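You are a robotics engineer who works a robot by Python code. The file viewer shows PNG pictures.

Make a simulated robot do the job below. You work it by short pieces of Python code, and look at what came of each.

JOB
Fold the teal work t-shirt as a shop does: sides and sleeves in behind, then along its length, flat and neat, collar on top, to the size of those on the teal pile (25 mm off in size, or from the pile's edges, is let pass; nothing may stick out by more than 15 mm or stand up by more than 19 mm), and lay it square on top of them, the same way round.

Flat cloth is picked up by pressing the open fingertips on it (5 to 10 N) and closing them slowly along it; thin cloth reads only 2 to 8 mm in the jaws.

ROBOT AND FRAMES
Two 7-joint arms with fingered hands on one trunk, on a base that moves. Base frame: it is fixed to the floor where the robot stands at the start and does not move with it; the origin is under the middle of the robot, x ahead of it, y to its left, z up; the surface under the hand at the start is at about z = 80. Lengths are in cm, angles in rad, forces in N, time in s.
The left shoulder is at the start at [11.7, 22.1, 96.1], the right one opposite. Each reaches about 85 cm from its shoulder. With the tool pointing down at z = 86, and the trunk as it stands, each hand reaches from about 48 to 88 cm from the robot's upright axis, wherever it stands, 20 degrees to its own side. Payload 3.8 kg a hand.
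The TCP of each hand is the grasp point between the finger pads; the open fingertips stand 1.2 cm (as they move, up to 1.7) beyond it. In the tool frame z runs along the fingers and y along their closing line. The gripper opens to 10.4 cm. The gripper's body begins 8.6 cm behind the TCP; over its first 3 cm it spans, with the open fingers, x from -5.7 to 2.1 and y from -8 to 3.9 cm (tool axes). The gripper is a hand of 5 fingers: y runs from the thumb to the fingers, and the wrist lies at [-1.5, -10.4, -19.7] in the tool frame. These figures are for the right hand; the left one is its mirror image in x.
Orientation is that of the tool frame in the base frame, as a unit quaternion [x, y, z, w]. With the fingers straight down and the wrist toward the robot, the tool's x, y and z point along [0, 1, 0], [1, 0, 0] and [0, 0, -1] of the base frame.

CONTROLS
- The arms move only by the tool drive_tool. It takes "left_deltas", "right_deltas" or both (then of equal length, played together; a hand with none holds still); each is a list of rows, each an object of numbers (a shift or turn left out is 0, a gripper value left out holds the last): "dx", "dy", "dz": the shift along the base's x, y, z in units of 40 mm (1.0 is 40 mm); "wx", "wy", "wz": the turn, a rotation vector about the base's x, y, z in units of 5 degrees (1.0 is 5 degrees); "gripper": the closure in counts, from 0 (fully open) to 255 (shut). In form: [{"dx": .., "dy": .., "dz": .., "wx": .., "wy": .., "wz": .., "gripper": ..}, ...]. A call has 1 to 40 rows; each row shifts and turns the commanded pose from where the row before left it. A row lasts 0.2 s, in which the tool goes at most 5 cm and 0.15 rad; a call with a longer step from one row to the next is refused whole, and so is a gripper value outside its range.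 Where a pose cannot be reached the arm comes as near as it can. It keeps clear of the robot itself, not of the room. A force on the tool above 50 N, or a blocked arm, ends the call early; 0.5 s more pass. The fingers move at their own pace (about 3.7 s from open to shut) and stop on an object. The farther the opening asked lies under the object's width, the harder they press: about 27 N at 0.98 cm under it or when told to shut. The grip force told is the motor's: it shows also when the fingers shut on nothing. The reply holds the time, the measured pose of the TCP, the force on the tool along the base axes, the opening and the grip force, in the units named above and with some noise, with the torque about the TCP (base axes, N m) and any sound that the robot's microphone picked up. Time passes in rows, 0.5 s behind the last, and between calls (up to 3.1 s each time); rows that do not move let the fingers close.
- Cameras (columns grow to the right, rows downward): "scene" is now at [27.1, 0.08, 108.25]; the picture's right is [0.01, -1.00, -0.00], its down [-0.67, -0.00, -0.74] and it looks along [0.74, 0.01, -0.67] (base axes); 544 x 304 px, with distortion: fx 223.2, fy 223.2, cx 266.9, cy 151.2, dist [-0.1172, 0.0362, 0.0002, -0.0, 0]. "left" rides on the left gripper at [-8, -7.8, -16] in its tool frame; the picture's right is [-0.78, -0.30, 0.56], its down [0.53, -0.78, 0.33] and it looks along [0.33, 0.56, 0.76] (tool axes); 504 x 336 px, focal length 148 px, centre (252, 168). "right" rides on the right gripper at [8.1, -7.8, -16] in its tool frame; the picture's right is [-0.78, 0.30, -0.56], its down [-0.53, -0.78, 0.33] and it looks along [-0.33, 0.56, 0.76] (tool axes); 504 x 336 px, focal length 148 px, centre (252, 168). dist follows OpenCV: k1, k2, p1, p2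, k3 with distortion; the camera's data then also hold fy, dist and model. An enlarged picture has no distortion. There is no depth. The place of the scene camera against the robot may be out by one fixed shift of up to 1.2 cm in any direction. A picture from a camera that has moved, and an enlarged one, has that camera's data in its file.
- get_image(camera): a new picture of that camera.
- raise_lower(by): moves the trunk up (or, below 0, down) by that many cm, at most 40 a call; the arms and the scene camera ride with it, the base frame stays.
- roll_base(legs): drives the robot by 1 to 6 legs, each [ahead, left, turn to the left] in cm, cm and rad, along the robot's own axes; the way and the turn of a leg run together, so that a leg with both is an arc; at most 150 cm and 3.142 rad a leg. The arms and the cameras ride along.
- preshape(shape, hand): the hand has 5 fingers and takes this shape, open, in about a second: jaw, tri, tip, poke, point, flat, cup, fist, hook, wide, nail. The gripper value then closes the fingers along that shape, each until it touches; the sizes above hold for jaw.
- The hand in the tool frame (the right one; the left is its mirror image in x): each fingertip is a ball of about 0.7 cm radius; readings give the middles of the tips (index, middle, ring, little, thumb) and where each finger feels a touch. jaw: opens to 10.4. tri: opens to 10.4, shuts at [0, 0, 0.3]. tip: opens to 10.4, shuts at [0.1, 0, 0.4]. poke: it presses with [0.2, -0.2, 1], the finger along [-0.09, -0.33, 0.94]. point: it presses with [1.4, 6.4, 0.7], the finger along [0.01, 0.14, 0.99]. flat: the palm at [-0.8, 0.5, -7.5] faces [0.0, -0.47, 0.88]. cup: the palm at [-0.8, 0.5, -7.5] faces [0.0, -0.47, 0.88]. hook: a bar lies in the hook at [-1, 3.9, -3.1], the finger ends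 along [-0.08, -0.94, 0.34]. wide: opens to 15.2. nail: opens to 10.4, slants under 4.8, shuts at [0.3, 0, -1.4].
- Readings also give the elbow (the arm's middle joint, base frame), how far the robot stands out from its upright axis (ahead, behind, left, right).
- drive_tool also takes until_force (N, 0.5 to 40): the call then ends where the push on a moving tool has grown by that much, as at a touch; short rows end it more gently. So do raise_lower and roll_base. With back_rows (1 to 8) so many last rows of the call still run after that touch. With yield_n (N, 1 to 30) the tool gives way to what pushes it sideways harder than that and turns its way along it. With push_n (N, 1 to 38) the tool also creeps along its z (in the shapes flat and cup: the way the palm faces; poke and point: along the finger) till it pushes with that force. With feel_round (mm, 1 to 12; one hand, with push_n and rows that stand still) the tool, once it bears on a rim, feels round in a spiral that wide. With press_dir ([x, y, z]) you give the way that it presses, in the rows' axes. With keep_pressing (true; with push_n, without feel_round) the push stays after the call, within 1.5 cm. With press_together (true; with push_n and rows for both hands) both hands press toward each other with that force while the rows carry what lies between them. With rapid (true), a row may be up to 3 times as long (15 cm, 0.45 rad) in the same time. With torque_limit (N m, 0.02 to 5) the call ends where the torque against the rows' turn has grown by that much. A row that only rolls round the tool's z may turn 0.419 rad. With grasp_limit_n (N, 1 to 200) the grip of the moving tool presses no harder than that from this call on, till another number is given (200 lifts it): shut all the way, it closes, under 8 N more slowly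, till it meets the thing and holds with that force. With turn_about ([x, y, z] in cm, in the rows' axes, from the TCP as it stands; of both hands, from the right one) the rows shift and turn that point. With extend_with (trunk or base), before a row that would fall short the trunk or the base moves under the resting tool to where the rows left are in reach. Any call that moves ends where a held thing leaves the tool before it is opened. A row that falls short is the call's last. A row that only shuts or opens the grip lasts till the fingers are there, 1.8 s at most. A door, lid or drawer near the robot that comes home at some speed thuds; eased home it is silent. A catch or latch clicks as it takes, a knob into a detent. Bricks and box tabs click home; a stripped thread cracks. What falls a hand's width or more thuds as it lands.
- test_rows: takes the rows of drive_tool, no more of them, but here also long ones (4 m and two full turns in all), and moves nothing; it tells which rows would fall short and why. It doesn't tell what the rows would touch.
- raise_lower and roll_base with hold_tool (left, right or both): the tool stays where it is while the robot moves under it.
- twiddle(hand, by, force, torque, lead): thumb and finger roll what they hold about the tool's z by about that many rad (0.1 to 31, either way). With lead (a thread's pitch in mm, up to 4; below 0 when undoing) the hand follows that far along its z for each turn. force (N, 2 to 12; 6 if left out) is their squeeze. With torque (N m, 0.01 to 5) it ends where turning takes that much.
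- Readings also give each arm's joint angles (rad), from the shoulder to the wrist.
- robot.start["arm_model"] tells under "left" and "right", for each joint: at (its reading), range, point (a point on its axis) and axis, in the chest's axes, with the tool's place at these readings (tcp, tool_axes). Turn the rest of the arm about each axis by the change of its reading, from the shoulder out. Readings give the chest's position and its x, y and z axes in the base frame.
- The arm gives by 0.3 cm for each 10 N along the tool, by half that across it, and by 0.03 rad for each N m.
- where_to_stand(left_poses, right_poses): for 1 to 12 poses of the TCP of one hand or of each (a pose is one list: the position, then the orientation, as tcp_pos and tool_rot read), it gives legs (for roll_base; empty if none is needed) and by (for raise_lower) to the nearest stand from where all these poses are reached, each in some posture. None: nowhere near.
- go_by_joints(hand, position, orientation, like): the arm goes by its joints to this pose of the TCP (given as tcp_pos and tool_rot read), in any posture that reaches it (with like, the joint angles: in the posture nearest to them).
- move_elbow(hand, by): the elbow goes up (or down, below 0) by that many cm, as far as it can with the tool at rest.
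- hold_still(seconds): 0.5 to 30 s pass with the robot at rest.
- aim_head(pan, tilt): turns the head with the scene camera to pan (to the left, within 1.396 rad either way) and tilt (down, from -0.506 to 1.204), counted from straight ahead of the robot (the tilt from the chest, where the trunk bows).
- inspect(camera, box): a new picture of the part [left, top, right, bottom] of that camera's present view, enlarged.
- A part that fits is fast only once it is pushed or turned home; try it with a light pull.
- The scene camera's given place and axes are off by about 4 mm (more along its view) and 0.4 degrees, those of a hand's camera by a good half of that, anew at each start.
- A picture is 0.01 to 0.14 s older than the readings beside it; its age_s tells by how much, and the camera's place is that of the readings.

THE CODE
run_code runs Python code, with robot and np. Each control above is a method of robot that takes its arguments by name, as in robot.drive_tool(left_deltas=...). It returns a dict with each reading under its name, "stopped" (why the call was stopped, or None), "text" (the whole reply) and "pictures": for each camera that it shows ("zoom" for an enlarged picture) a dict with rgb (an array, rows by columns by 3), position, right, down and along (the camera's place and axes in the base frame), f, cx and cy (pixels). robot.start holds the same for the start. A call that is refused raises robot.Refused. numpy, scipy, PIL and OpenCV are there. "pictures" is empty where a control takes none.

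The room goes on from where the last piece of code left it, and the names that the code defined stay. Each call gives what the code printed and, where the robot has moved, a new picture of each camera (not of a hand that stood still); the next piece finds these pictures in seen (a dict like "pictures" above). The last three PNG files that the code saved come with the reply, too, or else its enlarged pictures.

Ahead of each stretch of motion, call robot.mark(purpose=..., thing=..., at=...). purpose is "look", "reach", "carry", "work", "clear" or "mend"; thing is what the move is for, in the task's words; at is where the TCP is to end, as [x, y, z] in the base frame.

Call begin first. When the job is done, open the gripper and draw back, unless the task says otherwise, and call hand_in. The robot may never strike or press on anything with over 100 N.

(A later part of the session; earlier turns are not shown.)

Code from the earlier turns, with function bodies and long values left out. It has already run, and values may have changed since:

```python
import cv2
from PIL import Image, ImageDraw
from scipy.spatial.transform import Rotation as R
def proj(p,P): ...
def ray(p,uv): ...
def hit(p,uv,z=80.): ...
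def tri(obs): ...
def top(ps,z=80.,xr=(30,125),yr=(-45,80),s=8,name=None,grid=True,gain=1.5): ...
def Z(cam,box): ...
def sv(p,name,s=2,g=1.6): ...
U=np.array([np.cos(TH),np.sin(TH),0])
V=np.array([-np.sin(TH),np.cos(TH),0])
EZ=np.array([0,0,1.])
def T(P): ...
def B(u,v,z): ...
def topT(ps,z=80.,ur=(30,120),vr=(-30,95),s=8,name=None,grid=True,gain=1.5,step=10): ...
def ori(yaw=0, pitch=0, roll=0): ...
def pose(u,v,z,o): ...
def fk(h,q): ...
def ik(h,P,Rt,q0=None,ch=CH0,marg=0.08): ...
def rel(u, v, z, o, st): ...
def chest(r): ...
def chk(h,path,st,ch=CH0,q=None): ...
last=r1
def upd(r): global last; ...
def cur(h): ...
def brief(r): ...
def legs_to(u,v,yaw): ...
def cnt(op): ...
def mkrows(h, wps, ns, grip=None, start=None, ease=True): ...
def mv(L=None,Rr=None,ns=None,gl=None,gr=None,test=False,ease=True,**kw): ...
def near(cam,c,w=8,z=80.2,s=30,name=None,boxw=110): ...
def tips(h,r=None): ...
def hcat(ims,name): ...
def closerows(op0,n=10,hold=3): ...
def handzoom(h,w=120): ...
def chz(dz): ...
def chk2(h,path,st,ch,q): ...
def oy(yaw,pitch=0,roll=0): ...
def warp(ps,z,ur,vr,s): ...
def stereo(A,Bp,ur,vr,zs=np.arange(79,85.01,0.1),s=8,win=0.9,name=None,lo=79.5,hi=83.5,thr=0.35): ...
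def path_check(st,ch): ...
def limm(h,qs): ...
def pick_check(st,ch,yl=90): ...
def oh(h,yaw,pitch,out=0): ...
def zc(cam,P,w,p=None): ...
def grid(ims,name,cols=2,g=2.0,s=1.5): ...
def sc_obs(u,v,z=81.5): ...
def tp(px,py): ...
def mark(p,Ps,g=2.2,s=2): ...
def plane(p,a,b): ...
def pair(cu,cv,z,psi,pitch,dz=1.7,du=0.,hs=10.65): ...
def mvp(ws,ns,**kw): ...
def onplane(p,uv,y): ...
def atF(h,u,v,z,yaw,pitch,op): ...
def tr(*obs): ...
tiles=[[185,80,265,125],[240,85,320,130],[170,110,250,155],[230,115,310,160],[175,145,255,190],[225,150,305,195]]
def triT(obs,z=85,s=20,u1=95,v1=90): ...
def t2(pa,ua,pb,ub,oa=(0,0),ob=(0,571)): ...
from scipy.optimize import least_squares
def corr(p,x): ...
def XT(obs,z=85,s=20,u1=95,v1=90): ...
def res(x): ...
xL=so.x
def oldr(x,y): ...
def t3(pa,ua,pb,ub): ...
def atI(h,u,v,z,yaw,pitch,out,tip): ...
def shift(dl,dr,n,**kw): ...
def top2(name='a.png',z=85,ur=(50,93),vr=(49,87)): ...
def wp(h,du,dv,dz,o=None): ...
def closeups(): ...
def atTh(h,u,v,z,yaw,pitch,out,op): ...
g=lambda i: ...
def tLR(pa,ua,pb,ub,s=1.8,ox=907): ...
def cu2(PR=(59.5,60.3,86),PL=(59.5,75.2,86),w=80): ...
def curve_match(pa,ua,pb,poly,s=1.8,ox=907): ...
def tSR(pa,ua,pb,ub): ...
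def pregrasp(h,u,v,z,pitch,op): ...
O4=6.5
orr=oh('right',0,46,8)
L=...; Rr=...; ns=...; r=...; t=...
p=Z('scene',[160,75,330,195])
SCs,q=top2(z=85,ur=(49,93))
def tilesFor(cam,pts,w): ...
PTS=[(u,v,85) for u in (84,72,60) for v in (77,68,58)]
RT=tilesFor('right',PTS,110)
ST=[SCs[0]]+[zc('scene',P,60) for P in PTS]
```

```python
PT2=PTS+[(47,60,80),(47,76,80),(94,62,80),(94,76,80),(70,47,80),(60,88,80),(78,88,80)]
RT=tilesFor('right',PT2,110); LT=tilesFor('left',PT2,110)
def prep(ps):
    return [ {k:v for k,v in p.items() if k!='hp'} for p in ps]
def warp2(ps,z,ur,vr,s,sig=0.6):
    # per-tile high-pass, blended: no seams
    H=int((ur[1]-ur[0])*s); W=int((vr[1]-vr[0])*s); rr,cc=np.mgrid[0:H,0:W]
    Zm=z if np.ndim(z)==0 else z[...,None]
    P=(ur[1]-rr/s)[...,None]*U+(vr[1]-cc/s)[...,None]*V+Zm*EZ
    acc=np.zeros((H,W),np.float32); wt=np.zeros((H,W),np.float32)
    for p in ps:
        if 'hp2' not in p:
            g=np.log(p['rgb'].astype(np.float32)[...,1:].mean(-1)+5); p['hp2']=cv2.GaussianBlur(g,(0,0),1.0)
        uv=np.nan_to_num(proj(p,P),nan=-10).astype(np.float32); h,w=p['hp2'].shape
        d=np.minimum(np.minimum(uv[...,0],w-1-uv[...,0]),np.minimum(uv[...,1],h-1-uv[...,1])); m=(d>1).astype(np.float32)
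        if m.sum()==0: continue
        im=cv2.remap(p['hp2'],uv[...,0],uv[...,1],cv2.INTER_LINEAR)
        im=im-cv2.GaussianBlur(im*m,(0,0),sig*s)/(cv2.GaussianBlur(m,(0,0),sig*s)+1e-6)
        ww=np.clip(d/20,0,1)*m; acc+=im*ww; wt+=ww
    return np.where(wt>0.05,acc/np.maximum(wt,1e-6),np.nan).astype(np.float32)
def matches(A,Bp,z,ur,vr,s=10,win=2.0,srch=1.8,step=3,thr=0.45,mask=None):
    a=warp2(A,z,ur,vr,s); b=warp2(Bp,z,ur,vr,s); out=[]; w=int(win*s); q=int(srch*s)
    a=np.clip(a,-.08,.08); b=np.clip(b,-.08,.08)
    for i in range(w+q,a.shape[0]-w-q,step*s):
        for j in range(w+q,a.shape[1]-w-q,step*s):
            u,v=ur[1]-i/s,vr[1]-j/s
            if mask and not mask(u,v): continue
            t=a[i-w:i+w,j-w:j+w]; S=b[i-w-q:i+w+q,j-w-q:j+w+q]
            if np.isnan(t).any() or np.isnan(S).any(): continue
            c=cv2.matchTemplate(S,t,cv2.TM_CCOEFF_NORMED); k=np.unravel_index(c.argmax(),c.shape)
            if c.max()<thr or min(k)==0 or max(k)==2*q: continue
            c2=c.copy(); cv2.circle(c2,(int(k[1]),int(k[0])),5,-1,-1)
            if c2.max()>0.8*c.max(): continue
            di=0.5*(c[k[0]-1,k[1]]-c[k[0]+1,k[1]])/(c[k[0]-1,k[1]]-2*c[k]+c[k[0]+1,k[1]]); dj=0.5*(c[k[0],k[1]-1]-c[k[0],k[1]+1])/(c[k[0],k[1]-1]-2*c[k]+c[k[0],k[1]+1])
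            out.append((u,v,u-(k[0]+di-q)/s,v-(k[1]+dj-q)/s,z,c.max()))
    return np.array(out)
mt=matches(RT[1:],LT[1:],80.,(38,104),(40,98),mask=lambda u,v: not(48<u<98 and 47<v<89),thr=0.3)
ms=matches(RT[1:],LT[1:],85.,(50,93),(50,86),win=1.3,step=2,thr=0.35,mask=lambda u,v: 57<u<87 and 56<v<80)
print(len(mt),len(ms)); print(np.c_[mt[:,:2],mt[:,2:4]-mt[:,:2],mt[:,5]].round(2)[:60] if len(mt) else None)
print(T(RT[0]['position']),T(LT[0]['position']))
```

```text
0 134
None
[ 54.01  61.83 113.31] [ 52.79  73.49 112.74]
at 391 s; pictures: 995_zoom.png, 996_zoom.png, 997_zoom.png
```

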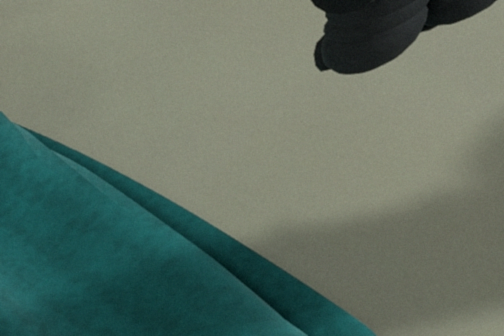

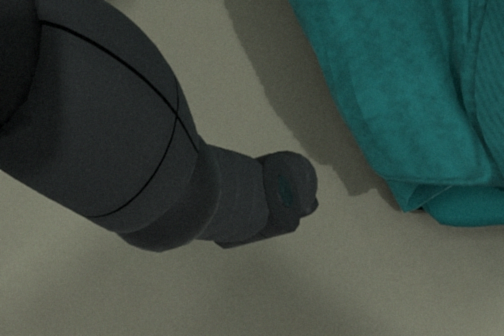

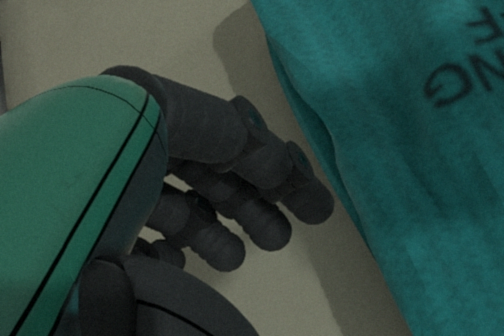

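```python
mk=lambda u,v: 56<u<88 and 55<v<81
mS=matches(RT[1:],ST[1:],85.,(50,93),(50,86),win=1.3,step=2,thr=0.35,mask=mk)
mL=matches(RT[1:],LT[1:],85.,(50,93),(50,86),win=1.3,step=2,thr=0.35,mask=mk)
dS={(round(a[0],1),round(a[1],1)):a for a in mS}
print(len(mS),len(mL))
def rays(p,uvz,x=None):
    o=np.array(p['position'],float); d=np.array([B(*t) for t in uvz])-o; d/=np.linalg.norm(d,axis=1)[:,None]
    if x is None: return o,d
    M=np.stack([p['right'],p['down'],p['along']],1).astype(float); Rw=M@R.from_rotvec(x[:3]).as_matrix()@M.T
    return o+M@x[3:],d@Rw.T
def inter(list_):
    n=len(list_[0][1]); A=np.zeros((n,3,3)); b=np.zeros((n,3)); Ms=[]
    for o,d in list_:
        M=np.eye(3)-d[:,:,None]*d[:,None,:]; A+=M; b+=M@o; Ms.append(M)
    X=np.linalg.solve(A,b[...,None])[...,0]
    return X,[(M@(X-o)[...,None])[...,0] for M,(o,d) in zip(Ms,list_)]
k3=[a for a in mL if (round(a[0],1),round(a[1],1)) in dS]; k3=np.array(k3); s3_=np.array([dS[(round(a[0],1),round(a[1],1))] for a in k3]); print(len(k3))
def res(x):
    X,e=inter([rays(RT[0],mL[:,[0,1,4]],x[12:18]),rays(LT[0],mL[:,[2,3,4]],x[:6])])
    X3,e3=inter([rays(RT[0],k3[:,[0,1,4]],x[12:18]),rays(LT[0],k3[:,[2,3,4]],x[:6]),rays(ST[0],s3_[:,[2,3,4]],x[6:12])])
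    return np.r_[e[0].ravel()/0.04,np.concatenate([q_.ravel() for q_ in e3])/0.05,x[:3]/0.008,x[3:6]/0.5,x[6:9]/0.002,x[9:12]/0.15,x[12:15]/0.003,x[15:18]/0.2]
so=least_squares(res,np.r_[xL,np.zeros(12)],loss='soft_l1'); x=so.x
print(np.degrees(x[:3]).round(2),x[3:6].round(2),np.degrees(x[6:9]).round(2),x[9:12].round(2),np.degrees(x[12:15]).round(2),x[15:].round(2),np.median(np.abs(so.fun)))
LC=[corr({k:v for k,v in p.items() if k!='hp2'},x[:6]) for p in LT]; RC=[corr({k:v for k,v in p.items() if k!='hp2'},x[12:18]) for p in RT]; SCc=[corr({k:v for k,v in p.items() if k!='hp2'},x[6:12]) for p in ST]
def stereo2(pairs,ur,vr,zs,s=10,win=0.7,lo=83.5,hi=87.5,thr=0.3,name=None,up=2):
    C=[]; G=lambda x: cv2.GaussianBlur(x,(0,0),win*s)
    for z in zs:
        W={}; c=0
        for A,Bp,wgt in pairs:
            for X in (A,Bp):
                if id(X) not in W: W[id(X)]=warp2(X,z,ur,vr,s,sig=0.5)
            a,b=W[id(A)],W[id(Bp)]; ok=~(np.isnan(a)|np.isnan(b))
            a=np.clip(np.where(ok,a,0),-.04,.04).astype(np.float32); b=np.clip(np.where(ok,b,0),-.04,.04).astype(np.float32)
            c=c+wgt*np.where(ok,G(a*b)/np.sqrt(G(a*a)*G(b*b)+1e-12),0)
        C.append(c)
    C=np.array(C); Hh=zs[C.argmax(0)]; cf=C.max(0)
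    im=cv2.applyColorMap(np.clip((Hh-lo)/(hi-lo)*255,0,255).astype(np.uint8),cv2.COLORMAP_TURBO)[...,::-1].copy(); im[cf<thr]=128
    I=Image.fromarray(cv2.resize(im,None,fx=up,fy=up,interpolation=cv2.INTER_NEAREST)); d=ImageDraw.Draw(I)
    for u in range(int(ur[0])+1,int(ur[1]),2):
        d.text((0,(ur[1]-u)*s*up-5),str(u),fill=(255,255,255))
        for v in range(int(vr[0])+1,int(vr[1]),2):
            i,j=int((ur[1]-u)*s),int((vr[1]-v)*s)
            if cf[i,j]>thr: d.text((j*up-10,i*up-5),'%.1f'%Hh[i,j],fill=(0,0,0))
    for v in range(int(vr[0])+1,int(vr[1]),2): d.text(((vr[1]-v)*s*up-5,0),str(v),fill=(255,255,255))
    if name: I.save(name)
    return Hh,cf,I
Lc,Rc=LC[1:10],RC[1:10]
H1,c1_,_=stereo2([(Rc,Lc,1.)],(50,93),(50,86),np.arange(80.5,88.6,0.1),name='a.png')
```

```text
145 143
113
[ 0.46  0.2  -0.23] [ 0.06 -0.5   0.11] [ 0.05 -0.04  0.03] [ 0.02 -0.07  0.06] [-0.08  0.01 -0.07] [-0.11  0.25 -0.12] 0.187578129854148
at 391 s; pictures: a.png
```

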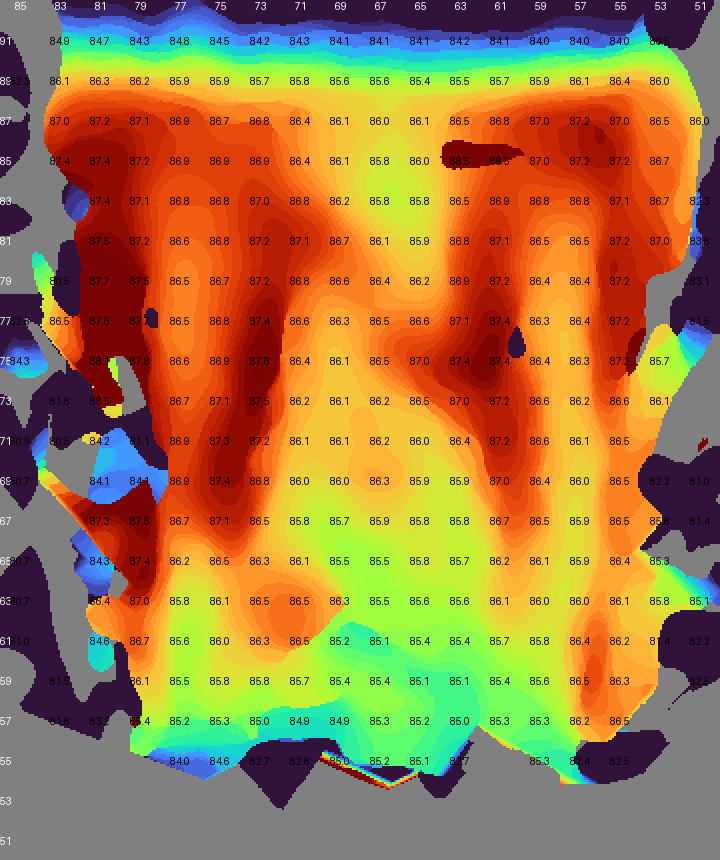

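```python
H_before=H1.copy()
def atP(h,u,v,z,yaw,pitch,out=0):
    # palm point
    return atI(h,u,v,z,yaw,pitch,out,[0.8 if h=='left' else -0.8,0.5,-7.5])
L=[atP('left',72,78.5,97,0,15),atP('left',78.5,78.2,92,0,25)]; Rr=[atP('right',72,56.5,97,0,15),atP('right',78.5,57.2,92,0,25)]
print([np.round(w[:3],1) for w in L+Rr])
robot.mark(purpose='reach',thing='far fold of the teal work t-shirt',at=B(*L[-1][:3]).tolist())
upd(robot.preshape(shape='flat',hand='left')); r=upd(robot.preshape(shape='flat',hand='right')); brief(r)
print(last['left_fingertips'],last['right_fingertips'])
n=np.array([0,-0.47,0.88]); print([round(float((np.array(t)-[-0.8,0.5,-7.5])@n),2) for t in last['right_fingertips']])
mv(L+[atP('left',78.5,78.2,85,0,25)],Rr+[atP('right',78.5,57.2,85,0,25)],[6,6,5],test=True)
```

```text
[array([73.5, 77.7, 89.6]), array([81.2, 77.4, 85. ]), array([73.5, 57.3, 89.6]), array([81.2, 58. , 85. ])]
t 393.2 stopped None stand [13.31 46.32] 14.1
  left [60.02 80.49 95.96] z [-0.03 -0.07 -1.  ] y [ 1.   -0.   -0.03] F [0.1, -0.2, 0.1] open 0.0 grip 0.0 elb [ 20.01  96.24 118.29]
  right [59.98 55.   96.07] z [-0.11  0.07 -0.99] y [ 0.99  0.   -0.11] F [0.1, 0.0, 0.4] open 0.0 grip 0.0 elb [ 45.88  21.89 104.69]
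  | stops so far: 1
[[-1.29, 9.63, -2.37], [1.1, 10.56, -1.86], [3.16, 9.66, -2.43], [5.41, 7.24, -3.17], [-4.04, 5.51, -4.7]] [[1.1, 9.32, -2.11], [-0.95, 10.18, -1.51], [-3.11, 9.22, -1.77], [-5.31, 7.08, -3.04], [4.59, 5.36, -4.45]]
[0.6, 0.72, 0.94, 0.83, 0.4]
every row is in reach
left fingertips at the last pose, as now bent (base frame): [[104.5, 52.8, 84.2], [106.1, 54.8, 84.2], [105.7, 57.0, 84.3], [103.6, 59.8, 83.9], [99.4, 51.1, 84.6]]
right fingertips at the last pose, as now bent (base frame): [[100.3, 36.2, 83.8], [100.8, 33.9, 83.6], [99.3, 32.0, 83.5], [96.4, 30.6, 83.7], [96.6, 40.7, 84.2]]
at 393 s; pictures: scene, right, left
```

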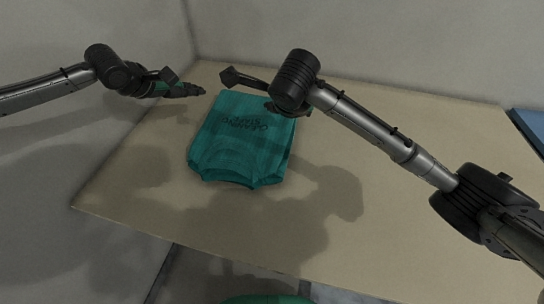

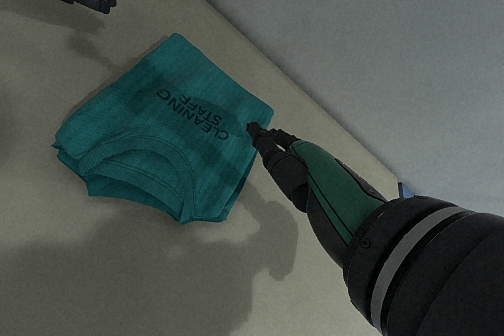

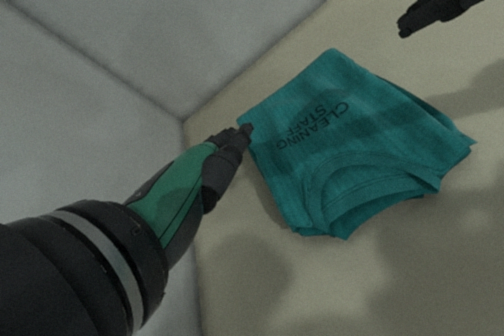

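```python
PF=27
L=[atP('left',73,78.7,96,0,18),atP('left',79.6,78.7,90,0,PF),atP('left',79.6,78.7,86.0,0,PF)]
Rr=[atP('right',73,56.8,96,0,18),atP('right',79.6,57.0,90,0,PF),atP('right',79.6,57.0,86.2,0,PF)]
ns=[6,6,6]
t=robot.test_rows(left_deltas=mkrows('left',L,ns),right_deltas=mkrows('right',Rr,ns))['text']; print(t.split('\n')[0])
if t.startswith('every row'):
    robot.mark(purpose='work',thing='press the far fold of the teal work t-shirt flat',at=B(*L[-1][:3]).tolist())
    r=mv(L[:2],Rr[:2],ns[:2])
    if not r['stopped']:
        r=mv(L[2:],Rr[2:],[8],until_force=8)
        print(tips('left').round(1)); print(tips('right').round(1))
p=Z('scene',[150,60,340,200]); sv(p,'ov.png',g=1.9)
```

```text
every row is in reach
t 395.9 stopped None stand [13.31 46.32] 14.1
  left [82.5  77.87 83.07] z [ 0.45 -0.   -0.89] y [ 0.89 -0.    0.45] F [-0.4, 0.4, 0.1] open 0.0 grip 0.1 elb [ 33.57  81.76 107.71]
  right [82.56 57.77 83.  ] z [ 0.45  0.   -0.89] y [0.89 0.   0.45] F [-1.4, 0.5, 0.4] open 0.0 grip 0.1 elb [ 45.61  30.57 104.61]
  | left joints allow a turn about the tool's z of: [0.175, -1.222]
  | right joints allow a turn about the tool's z of: [0.524, -1.047]
  | stops so far: 1
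t 398.1 stopped None stand [13.31 46.32] 14.1
  left [82.62 77.89 79.21] z [ 0.45 -0.   -0.89] y [ 0.89 -0.    0.45] F [0.0, -0.1, 0.7] open 0.0 grip 0.1 elb [ 34.88  77.66 106.6 ]
  right [82.59 57.75 79.35] z [ 0.45  0.   -0.89] y [ 0.89 -0.    0.45] F [-1.1, 0.5, 0.4] open 0.0 grip 0.0 elb [ 44.79  32.63 104.29]
  | left joints allow a turn about the tool's z of: [0.0, 0.0]
  | right joints allow a turn about the tool's z of: [0.349, -1.047]
  | stops so far: 1
[[90.1 76.6 85.7]
 [91.2 79.  85.7]
 [90.1 81.  85.8]
 [87.6 83.3 85.3]
 [85.4 73.9 85.9]]
[[90.2 58.9 86. ]
 [91.2 56.7 85.8]
 [90.2 54.4 85.9]
 [87.6 52.4 85.6]
 [85.6 61.8 86.1]]
at 398 s; pictures: scene, right, left, ov.png
```

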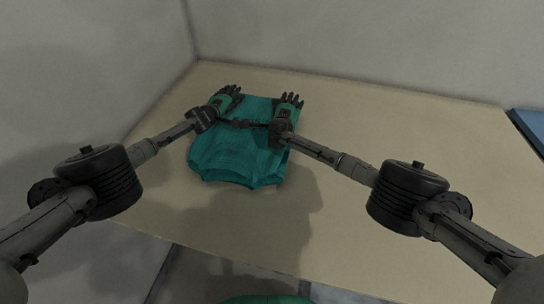

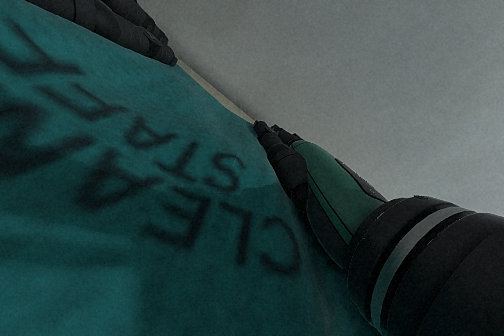

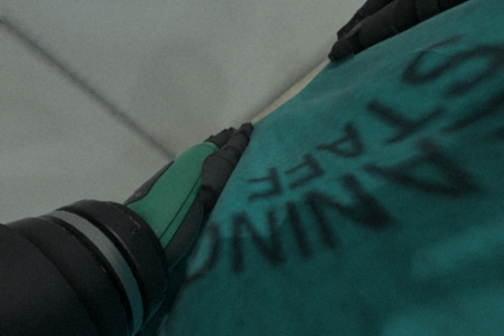

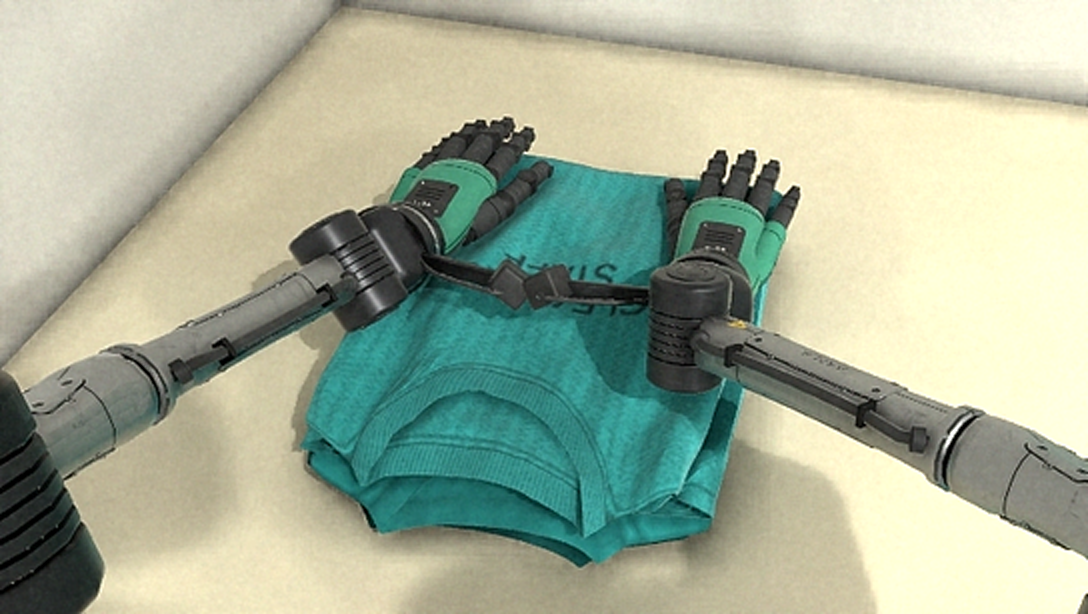

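```python
from PIL import Image
for c in ['scene','left','right']:
    r=robot.get_image(camera=c)
    im=r['pictures'][c]['rgb']
    Image.fromarray(im).resize((im.shape[1]*2,im.shape[0]*2),Image.LANCZOS).save(f'/tmp/now_{c}.png')
print(tips('left'));print(tips('right'))
```

```text
[[90.11 76.6  85.71]
 [91.19 79.03 85.72]
 [90.12 81.05 85.76]
 [87.63 83.3  85.31]
 [85.38 73.86 85.91]]
[[90.16 58.87 86.03]
 [91.2  56.7  85.83]
 [90.22 54.41 85.89]
 [87.6  52.35 85.61]
 [85.55 61.83 86.08]]
at 398 s; pictures: now_scene.png, now_left.png, now_right.png
```

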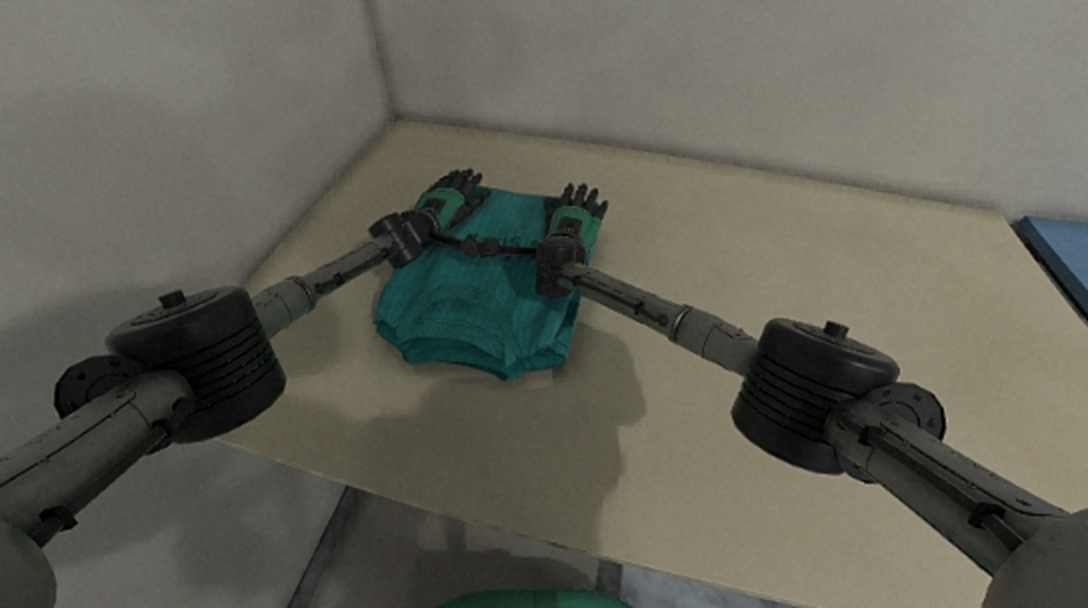

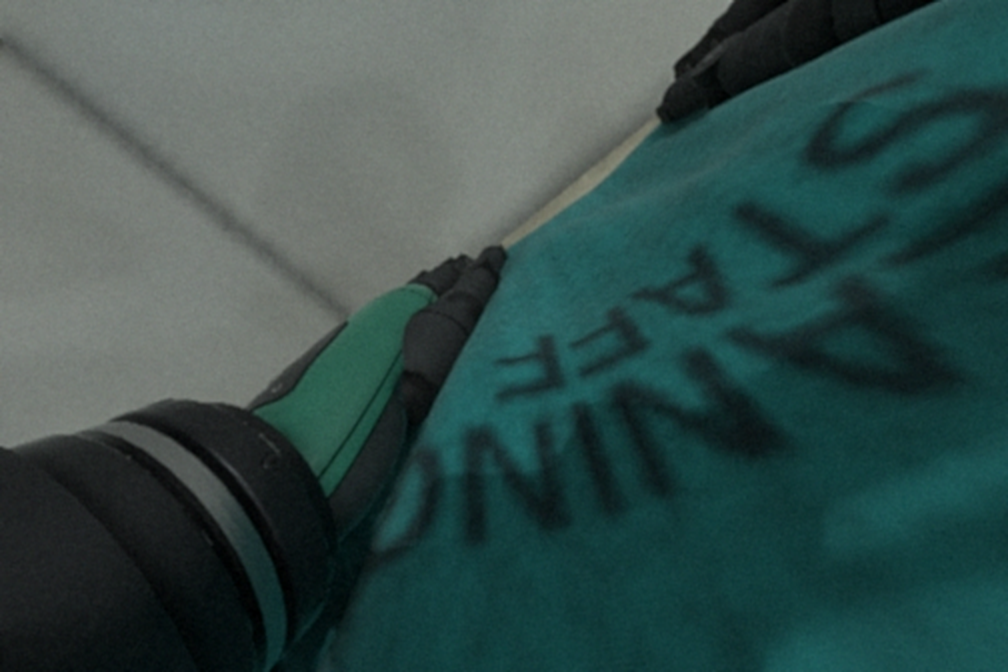

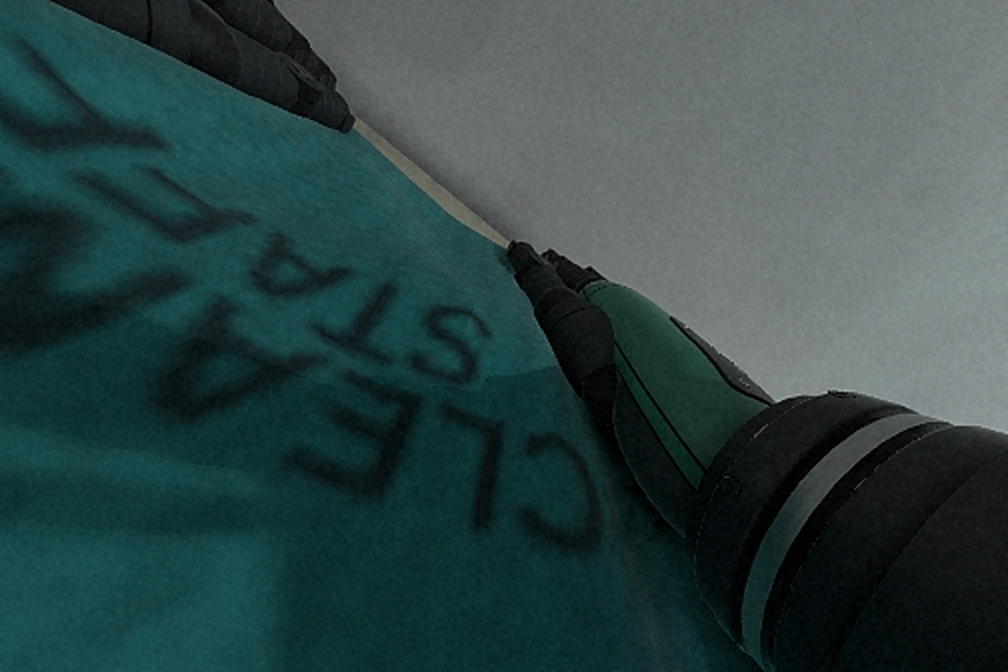

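```python
robot.mark(purpose='work',thing='teal work t-shirt',at=[98.8,55.9,78.2])
rows=[dict(dx=0.,dy=0.,dz=0.)]*8
r=upd(robot.drive_tool(left_deltas=rows,right_deltas=rows,push_n=12,press_dir=[0,0,-1])); brief(r)
print(tips('left'));print(tips('right'))
```

```text
t 399.7 stopped None stand [13.31 46.32] 14.1
  left [82.63 77.89 77.94] z [ 0.45 -0.   -0.89] y [0.89 0.   0.45] F [-0.6, -0.4, 2.5] open 0.0 grip 0.1 elb [ 36.    74.74 106.71]
  right [82.54 57.81 77.64] z [ 0.45 -0.   -0.89] y [ 0.89 -0.    0.45] F [-1.0, 0.4, 3.6] open 0.0 grip 0.1 elb [ 44.29  33.94 104.  ]
  | left_mean force: [-0.13, -0.06, 2.48]
  | left hand out of reach, approached as far as the arm can: row 5 (row 5: the arm is stretched; short by 0.0 cm and 0.0 rad)
  | right_mean force: [-1.02, 0.42, 2.18]
  | left joints allow a turn about the tool's z of: [0.0, -0.175]
  | right joints allow a turn about the tool's z of: [0.175, -1.047]
  | stops so far: 1
[[90.13 76.62 84.43]
 [91.2  79.05 84.43]
 [90.14 81.07 84.47]
 [87.65 83.32 84.02]
 [85.55 73.82 84.84]]
[[90.1  58.91 84.33]
 [91.14 56.74 84.14]
 [90.14 54.45 84.21]
 [87.52 52.4  83.92]
 [85.46 61.86 84.32]]
at 400 s; pictures: scene, right, left
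```

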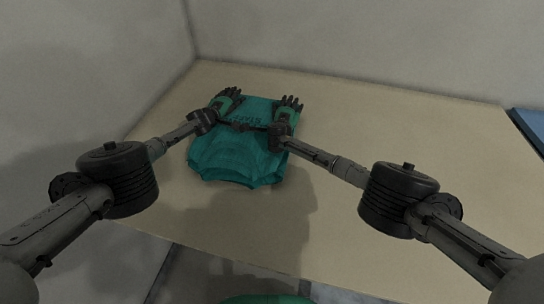

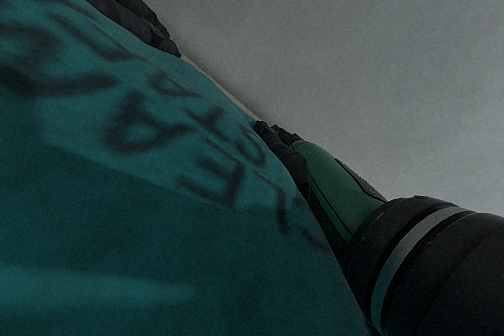

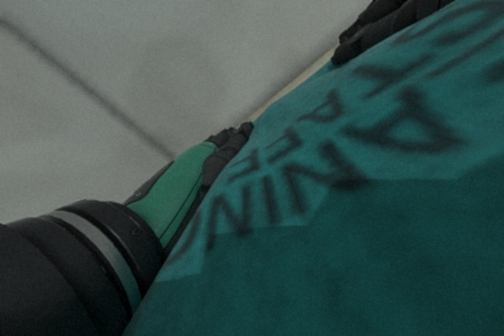

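```python
import cv2
from PIL import ImageDraw
def showH(Hh,name,ur=(50,93),vr=(50,86),s=10,up=2,lo=83.5,hi=88):
    im=cv2.applyColorMap(np.clip((Hh-lo)/(hi-lo)*255,0,255).astype(np.uint8),cv2.COLORMAP_TURBO)[...,::-1].copy()
    I=Image.fromarray(cv2.resize(im,None,fx=up,fy=up,interpolation=cv2.INTER_NEAREST)); d=ImageDraw.Draw(I)
    for u in range(int(ur[0])+1,int(ur[1]),2):
        d.text((0,(ur[1]-u)*s*up-5),str(u),fill=(255,255,255))
        for v in range(int(vr[0])+1,int(vr[1]),2):
            i,j=int((ur[1]-u)*s),int((vr[1]-v)*s)
            d.text((j*up-10,i*up-5),'%.1f'%Hh[i,j],fill=(0,0,0))
    for v in range(int(vr[0])+1,int(vr[1]),2): d.text(((vr[1]-v)*s*up-5,0),str(v),fill=(255,255,255))
    I.save(name)
showH(H_before,'/tmp/Hb.png')
```

```text
at 400 s; pictures: Hb.png
```

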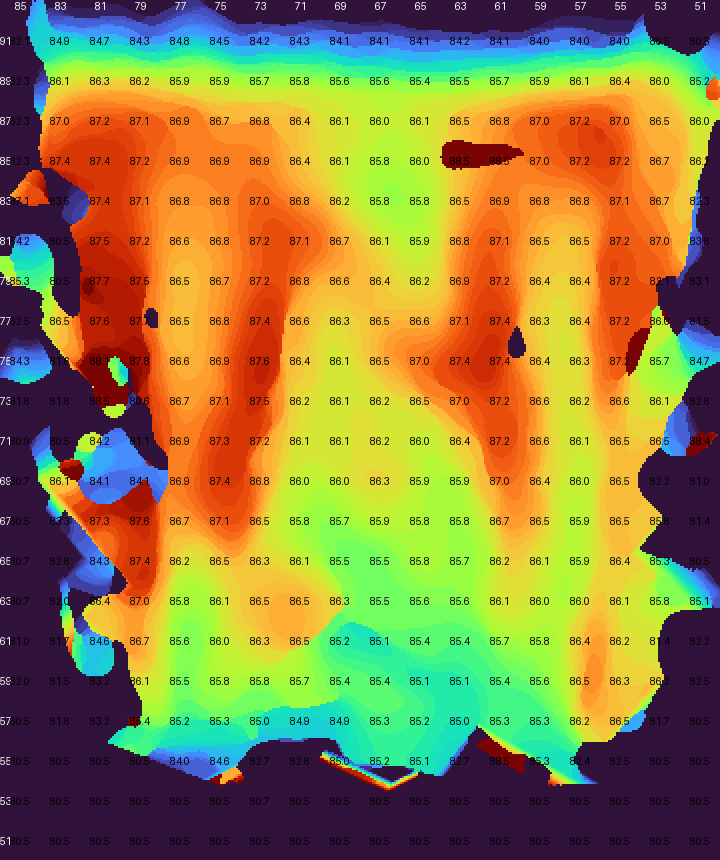

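```python
L=[atP('left',79.3,78.5,89.5,0,27),atP('left',73,78.2,91,0,27),atP('left',67.3,78.0,89.5,0,27),atP('left',67,78.0,85.2,0,27)]
Rr=[atP('right',79.3,57,89.5,0,27),atP('right',73,57,91,0,27),atP('right',67.3,57.0,89.5,0,27),atP('right',67,57.0,85.2,0,27)]
mv(L,Rr,[3,3,3,5],test=True)
robot.mark(purpose='work',thing='teal work t-shirt',at=[float(x) for x in B(*L[-1][:3])])
r=mv(L,Rr,[3,3,3,5])
if not r['stopped']:
    rows=[dict(dx=0.,dy=0.,dz=0.)]*8
    r=upd(robot.drive_tool(left_deltas=rows,right_deltas=rows,push_n=10,press_dir=[0,0,-1])); brief(r)
print(tips('left'));print(tips('right'))
```

```text
every row is in reach
left fingertips at the last pose, as now bent (base frame): [[93.4, 55.3, 84.7], [95.0, 57.3, 84.7], [94.5, 59.6, 84.8], [92.5, 62.3, 84.3], [88.3, 53.6, 85.0]]
right fingertips at the last pose, as now bent (base frame): [[89.3, 38.8, 84.9], [89.8, 36.4, 84.7], [88.3, 34.4, 84.8], [85.3, 33.0, 84.4], [85.5, 42.7, 84.9]]
t 402.8 stopped None stand [13.31 46.32] 14.1
  left [70.04 77.28 78.38] z [ 0.46  0.   -0.89] y [ 0.89 -0.    0.46] F [0.0, -0.2, 2.7] open 0.0 grip 0.0 elb [ 21.34  87.09 100.8 ]
  right [69.99 57.8  78.24] z [ 0.46 -0.   -0.89] y [0.89 0.   0.46] F [-1.1, 0.4, 2.2] open 0.0 grip 0.0 elb [ 42.44  25.97 100.08]
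  | left joints allow a turn about the tool's z of: [1.92, -2.793]
  | right joints allow a turn about the tool's z of: [1.396, -1.745]
  | stops so far: 1
t 405.4 stopped None stand [13.31 46.32] 14.1
  left [70.06 77.22 77.37] z [ 0.46 -0.   -0.89] y [ 0.89 -0.    0.46] F [-0.3, -0.3, 6.5] open 9.59 grip 0.0 elb [ 21.48  86.53 100.29]
  right [69.95 57.86 77.22] z [ 0.46  0.   -0.89] y [0.89 0.   0.46] F [-1.0, 0.6, 5.8] open 9.59 grip 0.0 elb [42.12 26.41 99.81]
  | left_mean force: [-0.01, -0.14, 4.88]
  | right_mean force: [-1.06, 0.66, 4.41]
  | left joints allow a turn about the tool's z of: [1.92, -2.618]
  | right joints allow a turn about the tool's z of: [1.222, -1.745]
  | stops so far: 1
[[77.46 76.01 83.93]
 [78.73 78.24 84.12]
 [77.69 80.48 83.98]
 [75.16 82.76 84.13]
 [72.95 73.07 84.16]]
[[77.36 59.11 83.88]
 [78.47 56.92 83.92]
 [77.52 54.56 83.84]
 [74.98 52.46 83.48]
 [72.67 61.93 84.02]]
at 406 s; pictures: scene, right, left
```

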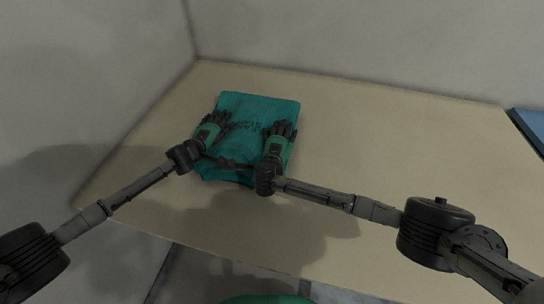

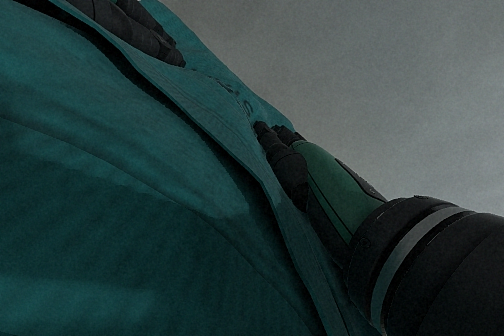

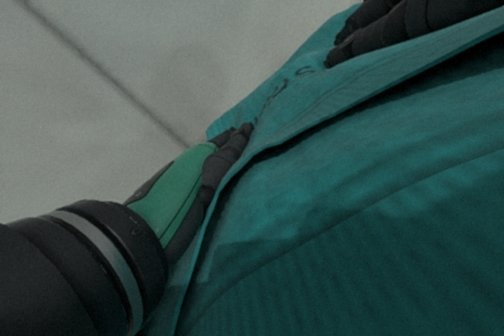

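```python
L=[wp('left',0,0,4.5),(60,80.5,96,oh('left',0,-2,4))]
Rr=[wp('right',0,0,4.5),(60,55,96,oh('right',0,-6,4))]
mv(L,Rr,[4,9],test=True)
robot.mark(purpose='clear',thing='teal work t-shirt',at=[float(x) for x in B(*L[-1][:3])])
r=mv(L,Rr,[4,9])
```

```text
every row is in reach
left fingertips at the last pose, as now bent (base frame): [[86.6, 60.5, 97.8], [88.3, 62.5, 97.5], [87.8, 64.7, 97.5], [86.3, 67.6, 98.7], [82.2, 58.9, 100.4]]
right fingertips at the last pose, as now bent (base frame): [[81.2, 37.7, 97.1], [81.6, 35.3, 96.4], [80.1, 33.3, 96.8], [77.5, 31.8, 97.9], [78.3, 41.2, 99.9]]
t 409.7 stopped None stand [13.31 46.32] 14.1
  left [59.96 80.44 95.65] z [-0.04 -0.07 -1.  ] y [ 1.   -0.01 -0.04] F [0.1, -0.2, -0.2] open 0.0 grip 0.0 elb [ 19.76  95.58 114.  ]
  right [60.06 54.96 95.65] z [-0.1   0.07 -0.99] y [ 0.99 -0.   -0.11] F [-0.2, 0.1, 0.0] open 0.0 grip 0.0 elb [ 45.26  22.41 103.5 ]
  | left joints allow a turn about the tool's z of: [2.269, -2.967]
  | right joints allow a turn about the tool's z of: [1.745, -4.014]
  | stops so far: 1
at 410 s; pictures: scene, right, left
```

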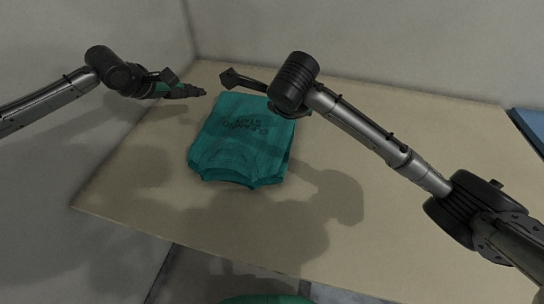

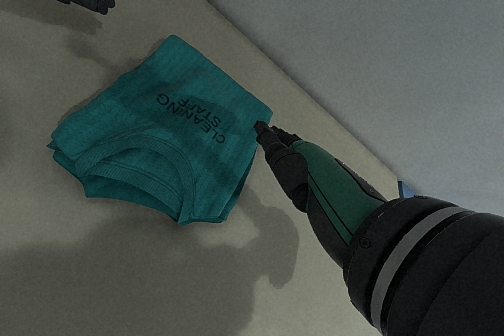

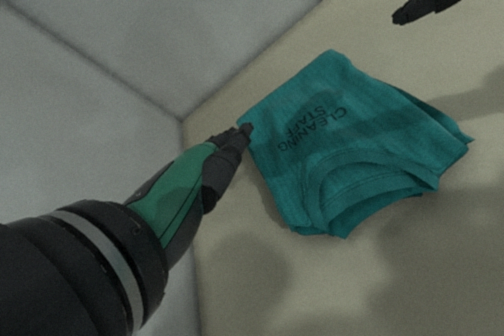

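```python
LT2=tilesFor('left',PTS,110); RT2=tilesFor('right',PTS,110)
Lc2=[corr(p,x[:6]) for p in LT2[1:]]; Rc2=[corr(p,x[12:18]) for p in RT2[1:]]
print(len(Lc),len(Rc))
H_after,cf2,I=stereo2([(Rc2,Lc2,1.)],(50,93),(50,86),np.arange(80.5,88.6,0.1))
showH(H_after,'/tmp/Ha.png')
_=top2('/tmp/top.png',z=85)
sv(Z('scene',[160,75,330,195]),'/tmp/ov.png',s=1)
```

```text
9 9
at 410 s; pictures: Ha.png, top.png, ov.png
```

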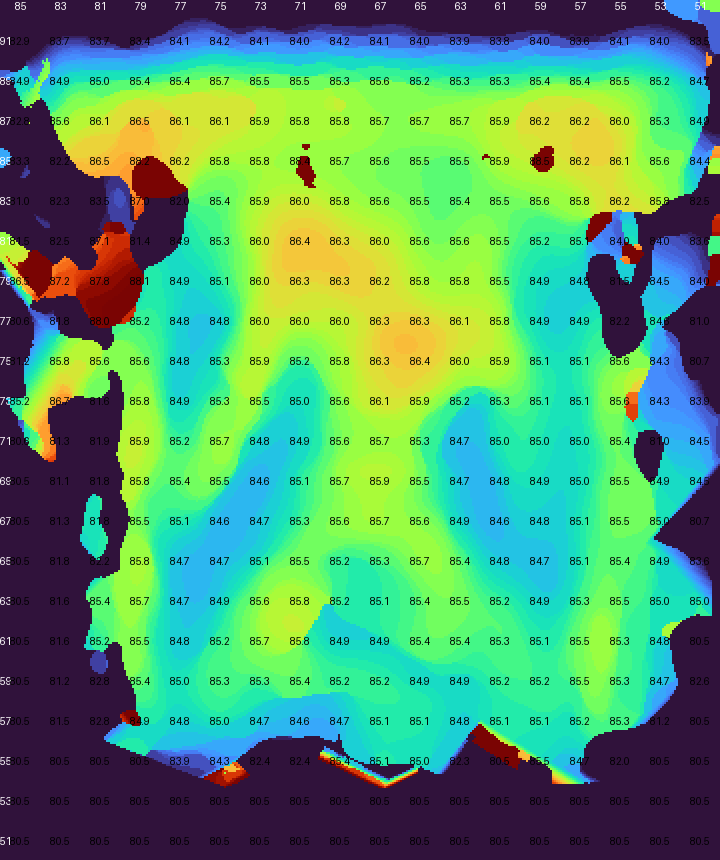

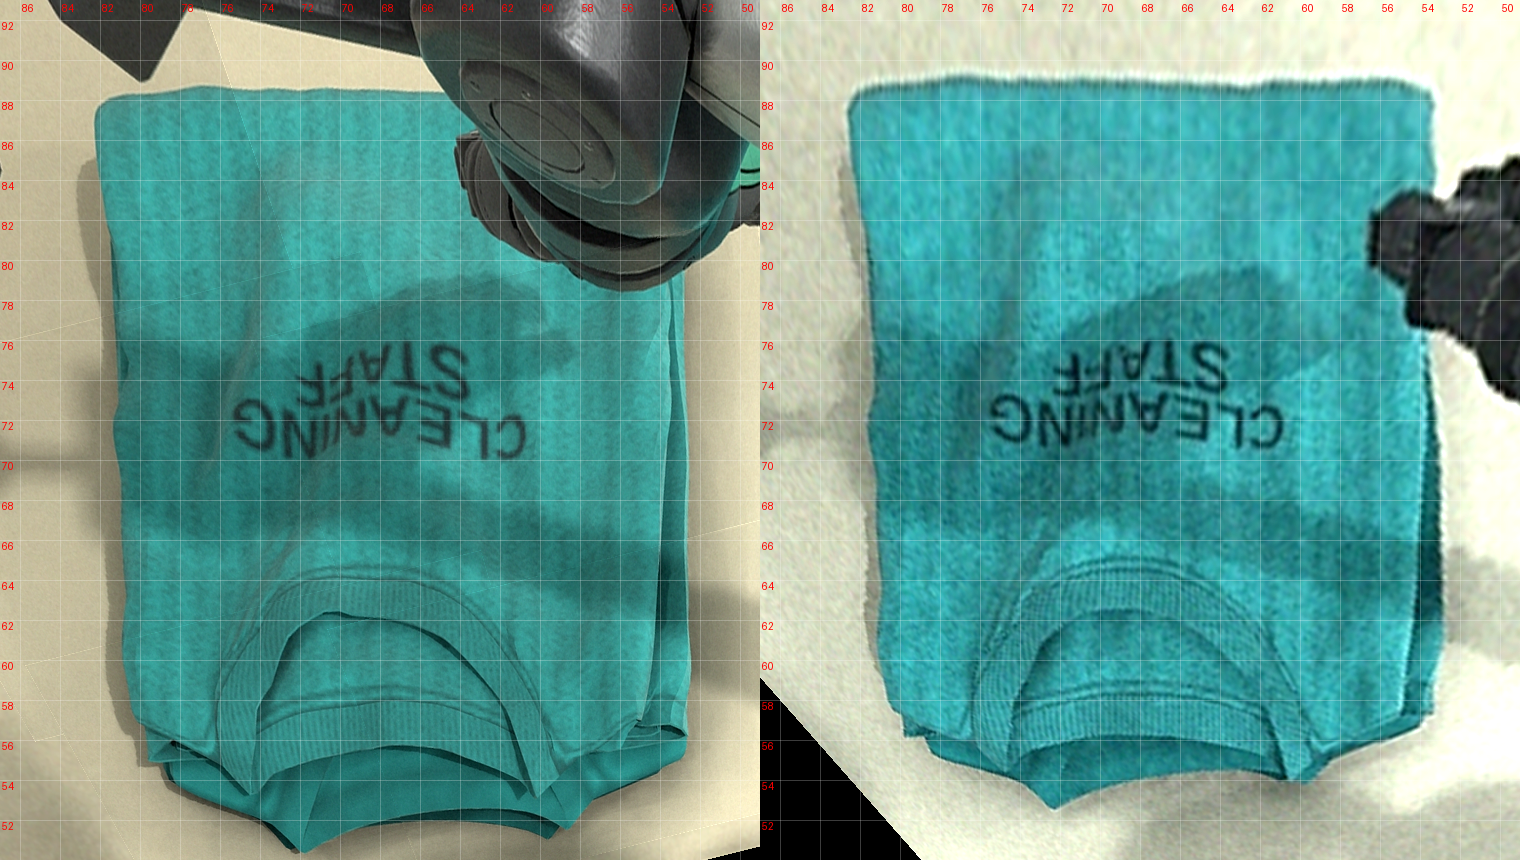

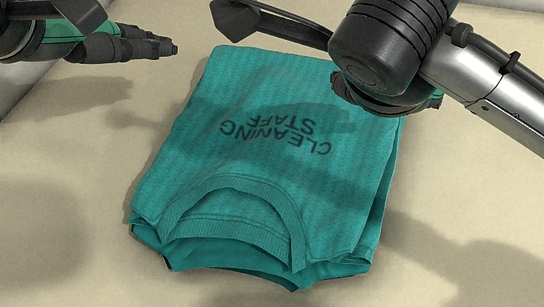

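```python
L=[atP('left',76.5,78.7,92,0,22),atP('left',78.2,78.7,87.2,0,25)]
Rr=[atP('right',77,57,92,0,22),atP('right',79,57,87.2,0,25)]
L2=[atP('left',78.2,78.7,83.6,0,25)]; R2=[atP('right',79,57,83.6,0,25)]
mv(L+L2,Rr+R2,[7,4,5],test=True)
```

```text
every row is in reach
left fingertips at the last pose, as now bent (base frame): [[104.4, 53.4, 83.0], [105.9, 55.4, 82.9], [105.5, 57.8, 82.9], [103.6, 60.5, 83.1], [99.3, 51.8, 83.3]]
right fingertips at the last pose, as now bent (base frame): [[100.9, 36.0, 82.8], [101.4, 33.5, 82.7], [100.0, 31.6, 82.9], [96.9, 30.2, 82.7], [97.2, 39.8, 83.2]]
at 410 s; pictures: scene
```

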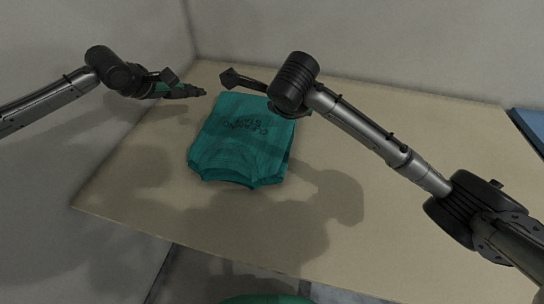

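```python
robot.mark(purpose='work',thing='teal work t-shirt',at=[float(x) for x in B(*L2[-1][:3])])
r=mv(L,Rr,[7,4])
if not r['stopped']:
    r=mv(L2,R2,[8],until_force=12,ease=False)
print(tips('left'));print(tips('right'))
```

```text
t 412.2 stopped None stand [13.31 46.32] 14.1
  left [80.88 77.98 80.09] z [ 0.42 -0.   -0.91] y [0.91 0.   0.42] F [-0.3, 0.0, 0.2] open 0.0 grip 0.1 elb [ 32.2   81.02 104.9 ]
  right [81.67 57.78 80.15] z [ 0.42 -0.01 -0.91] y [0.91 0.   0.42] F [-1.1, 0.3, 0.3] open 0.0 grip 0.1 elb [ 44.8   31.47 103.58]
  | left joints allow a turn about the tool's z of: [0.0, -1.222]
  | right joints allow a turn about the tool's z of: [0.524, -1.047]
  | stops so far: 1
t 414.3 stopped None stand [13.31 46.32] 14.1
  left [80.95 77.81 77.06] z [ 0.43 -0.01 -0.9 ] y [0.9  0.   0.43] F [0.2, -0.7, 7.0] open 0.0 grip 0.1 elb [ 33.73  78.19 104.99]
  right [81.63 57.88 76.88] z [ 0.42  0.01 -0.91] y [ 0.91 -0.    0.42] F [-0.2, 0.9, 5.2] open 0.0 grip 0.0 elb [ 43.83  33.73 103.2 ]
  | left joints allow a turn about the tool's z of: [0.0, 0.0]
  | right joints allow a turn about the tool's z of: [0.175, -1.047]
  | stops so far: 1
[[88.56 76.8  83.21]
 [89.72 78.94 83.34]
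 [88.82 81.19 83.37]
 [86.25 83.38 83.63]
 [84.1  73.68 83.82]]
[[89.3  59.05 82.95]
 [90.41 56.8  83.1 ]
 [89.46 54.53 83.17]
 [86.88 52.38 83.03]
 [84.81 62.02 83.5 ]]
at 415 s; pictures: scene, right, left
```

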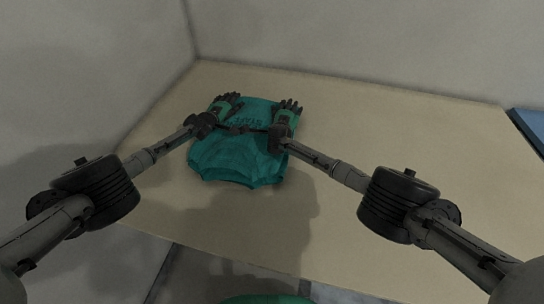

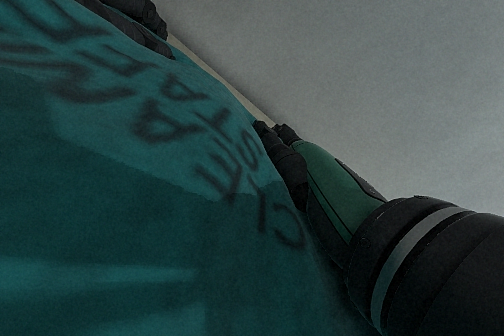

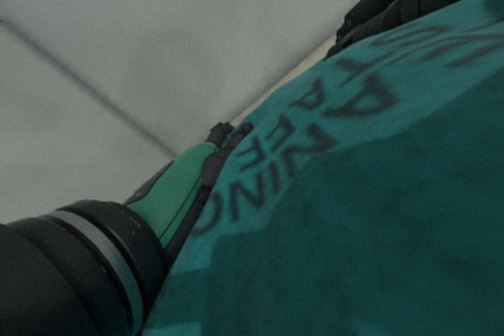

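```python
oL=oh('left',0,-2,4)
L=[wp('left',-0.3,0,5.5),(70,81,92,oh('left',0,10,2)),(61,82,98.3,oh('left',0,-1,4)),(60,82,99,oL)]
Rr=[wp('right',0,0,5.5),atP('right',78.3,59.5,90.5,0,26),atP('right',76.7,67,89.3,0,26),atP('right',76.5,67.3,86.5,0,26)]
R2=[atP('right',76.5,67.3,83.8,0,26)]
mv(L,Rr,[4,4,4,3],test=True)
```

```text
right hand would fall short: row 13, 14, 15 (row 13: joint 2 at its end (1 is at the shoulder); short by 1.0 cm and 0.0 rad; the last pose is in reach with the trunk moved by -10.0 cm; with extend_with the robot looks for a place from which the rows are in reach)
left fingertips at the last pose, as now bent (base frame): [[87.0, 62.1, 100.8], [88.5, 64.1, 100.1], [88.2, 66.4, 100.4], [86.7, 69.1, 101.6], [82.6, 60.3, 103.3]]
right fingertips at the last pose, as now bent (base frame): [[101.0, 46.4, 85.8], [101.6, 44.0, 85.7], [100.1, 42.1, 85.8], [97.0, 40.6, 85.5], [97.3, 50.3, 86.0]]
at 417 s; pictures: scene
```

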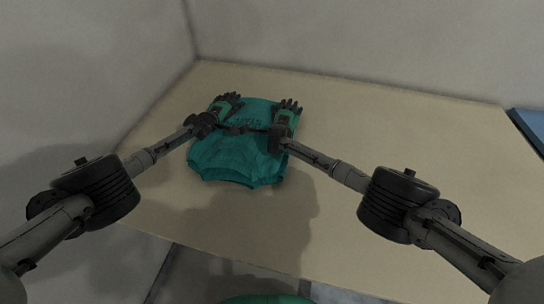

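```python
oR=oh('right',0,-6,4)
Rr=[wp('right',-0.3,0,5.5),(70,55,92,oh('right',0,8,2)),(61,53.5,98.3,oh('right',0,-5,4)),(60,53.5,99,oR)]
L=[wp('left',0,0,5.5),atP('left',77.8,76,90.5,0,26),atP('left',76.7,67.8,89.3,0,26),atP('left',76.5,67.5,86.5,0,26)]
L2=[atP('left',76.5,67.5,83.8,0,26)]
mv(L+L2,Rr+[Rr[-1]],[4,4,4,3,4],test=True)
```

```text
every row is in reach
left fingertips at the last pose, as now bent (base frame): [[100.0, 43.0, 82.9], [101.6, 44.9, 82.9], [101.3, 47.3, 82.9], [99.3, 50.0, 83.1], [95.0, 41.2, 83.1]]
right fingertips at the last pose, as now bent (base frame): [[80.9, 36.2, 100.3], [81.2, 33.8, 99.4], [80.0, 31.9, 99.9], [77.1, 30.2, 100.9], [78.0, 39.7, 103.1]]
at 417 s; pictures: scene
```

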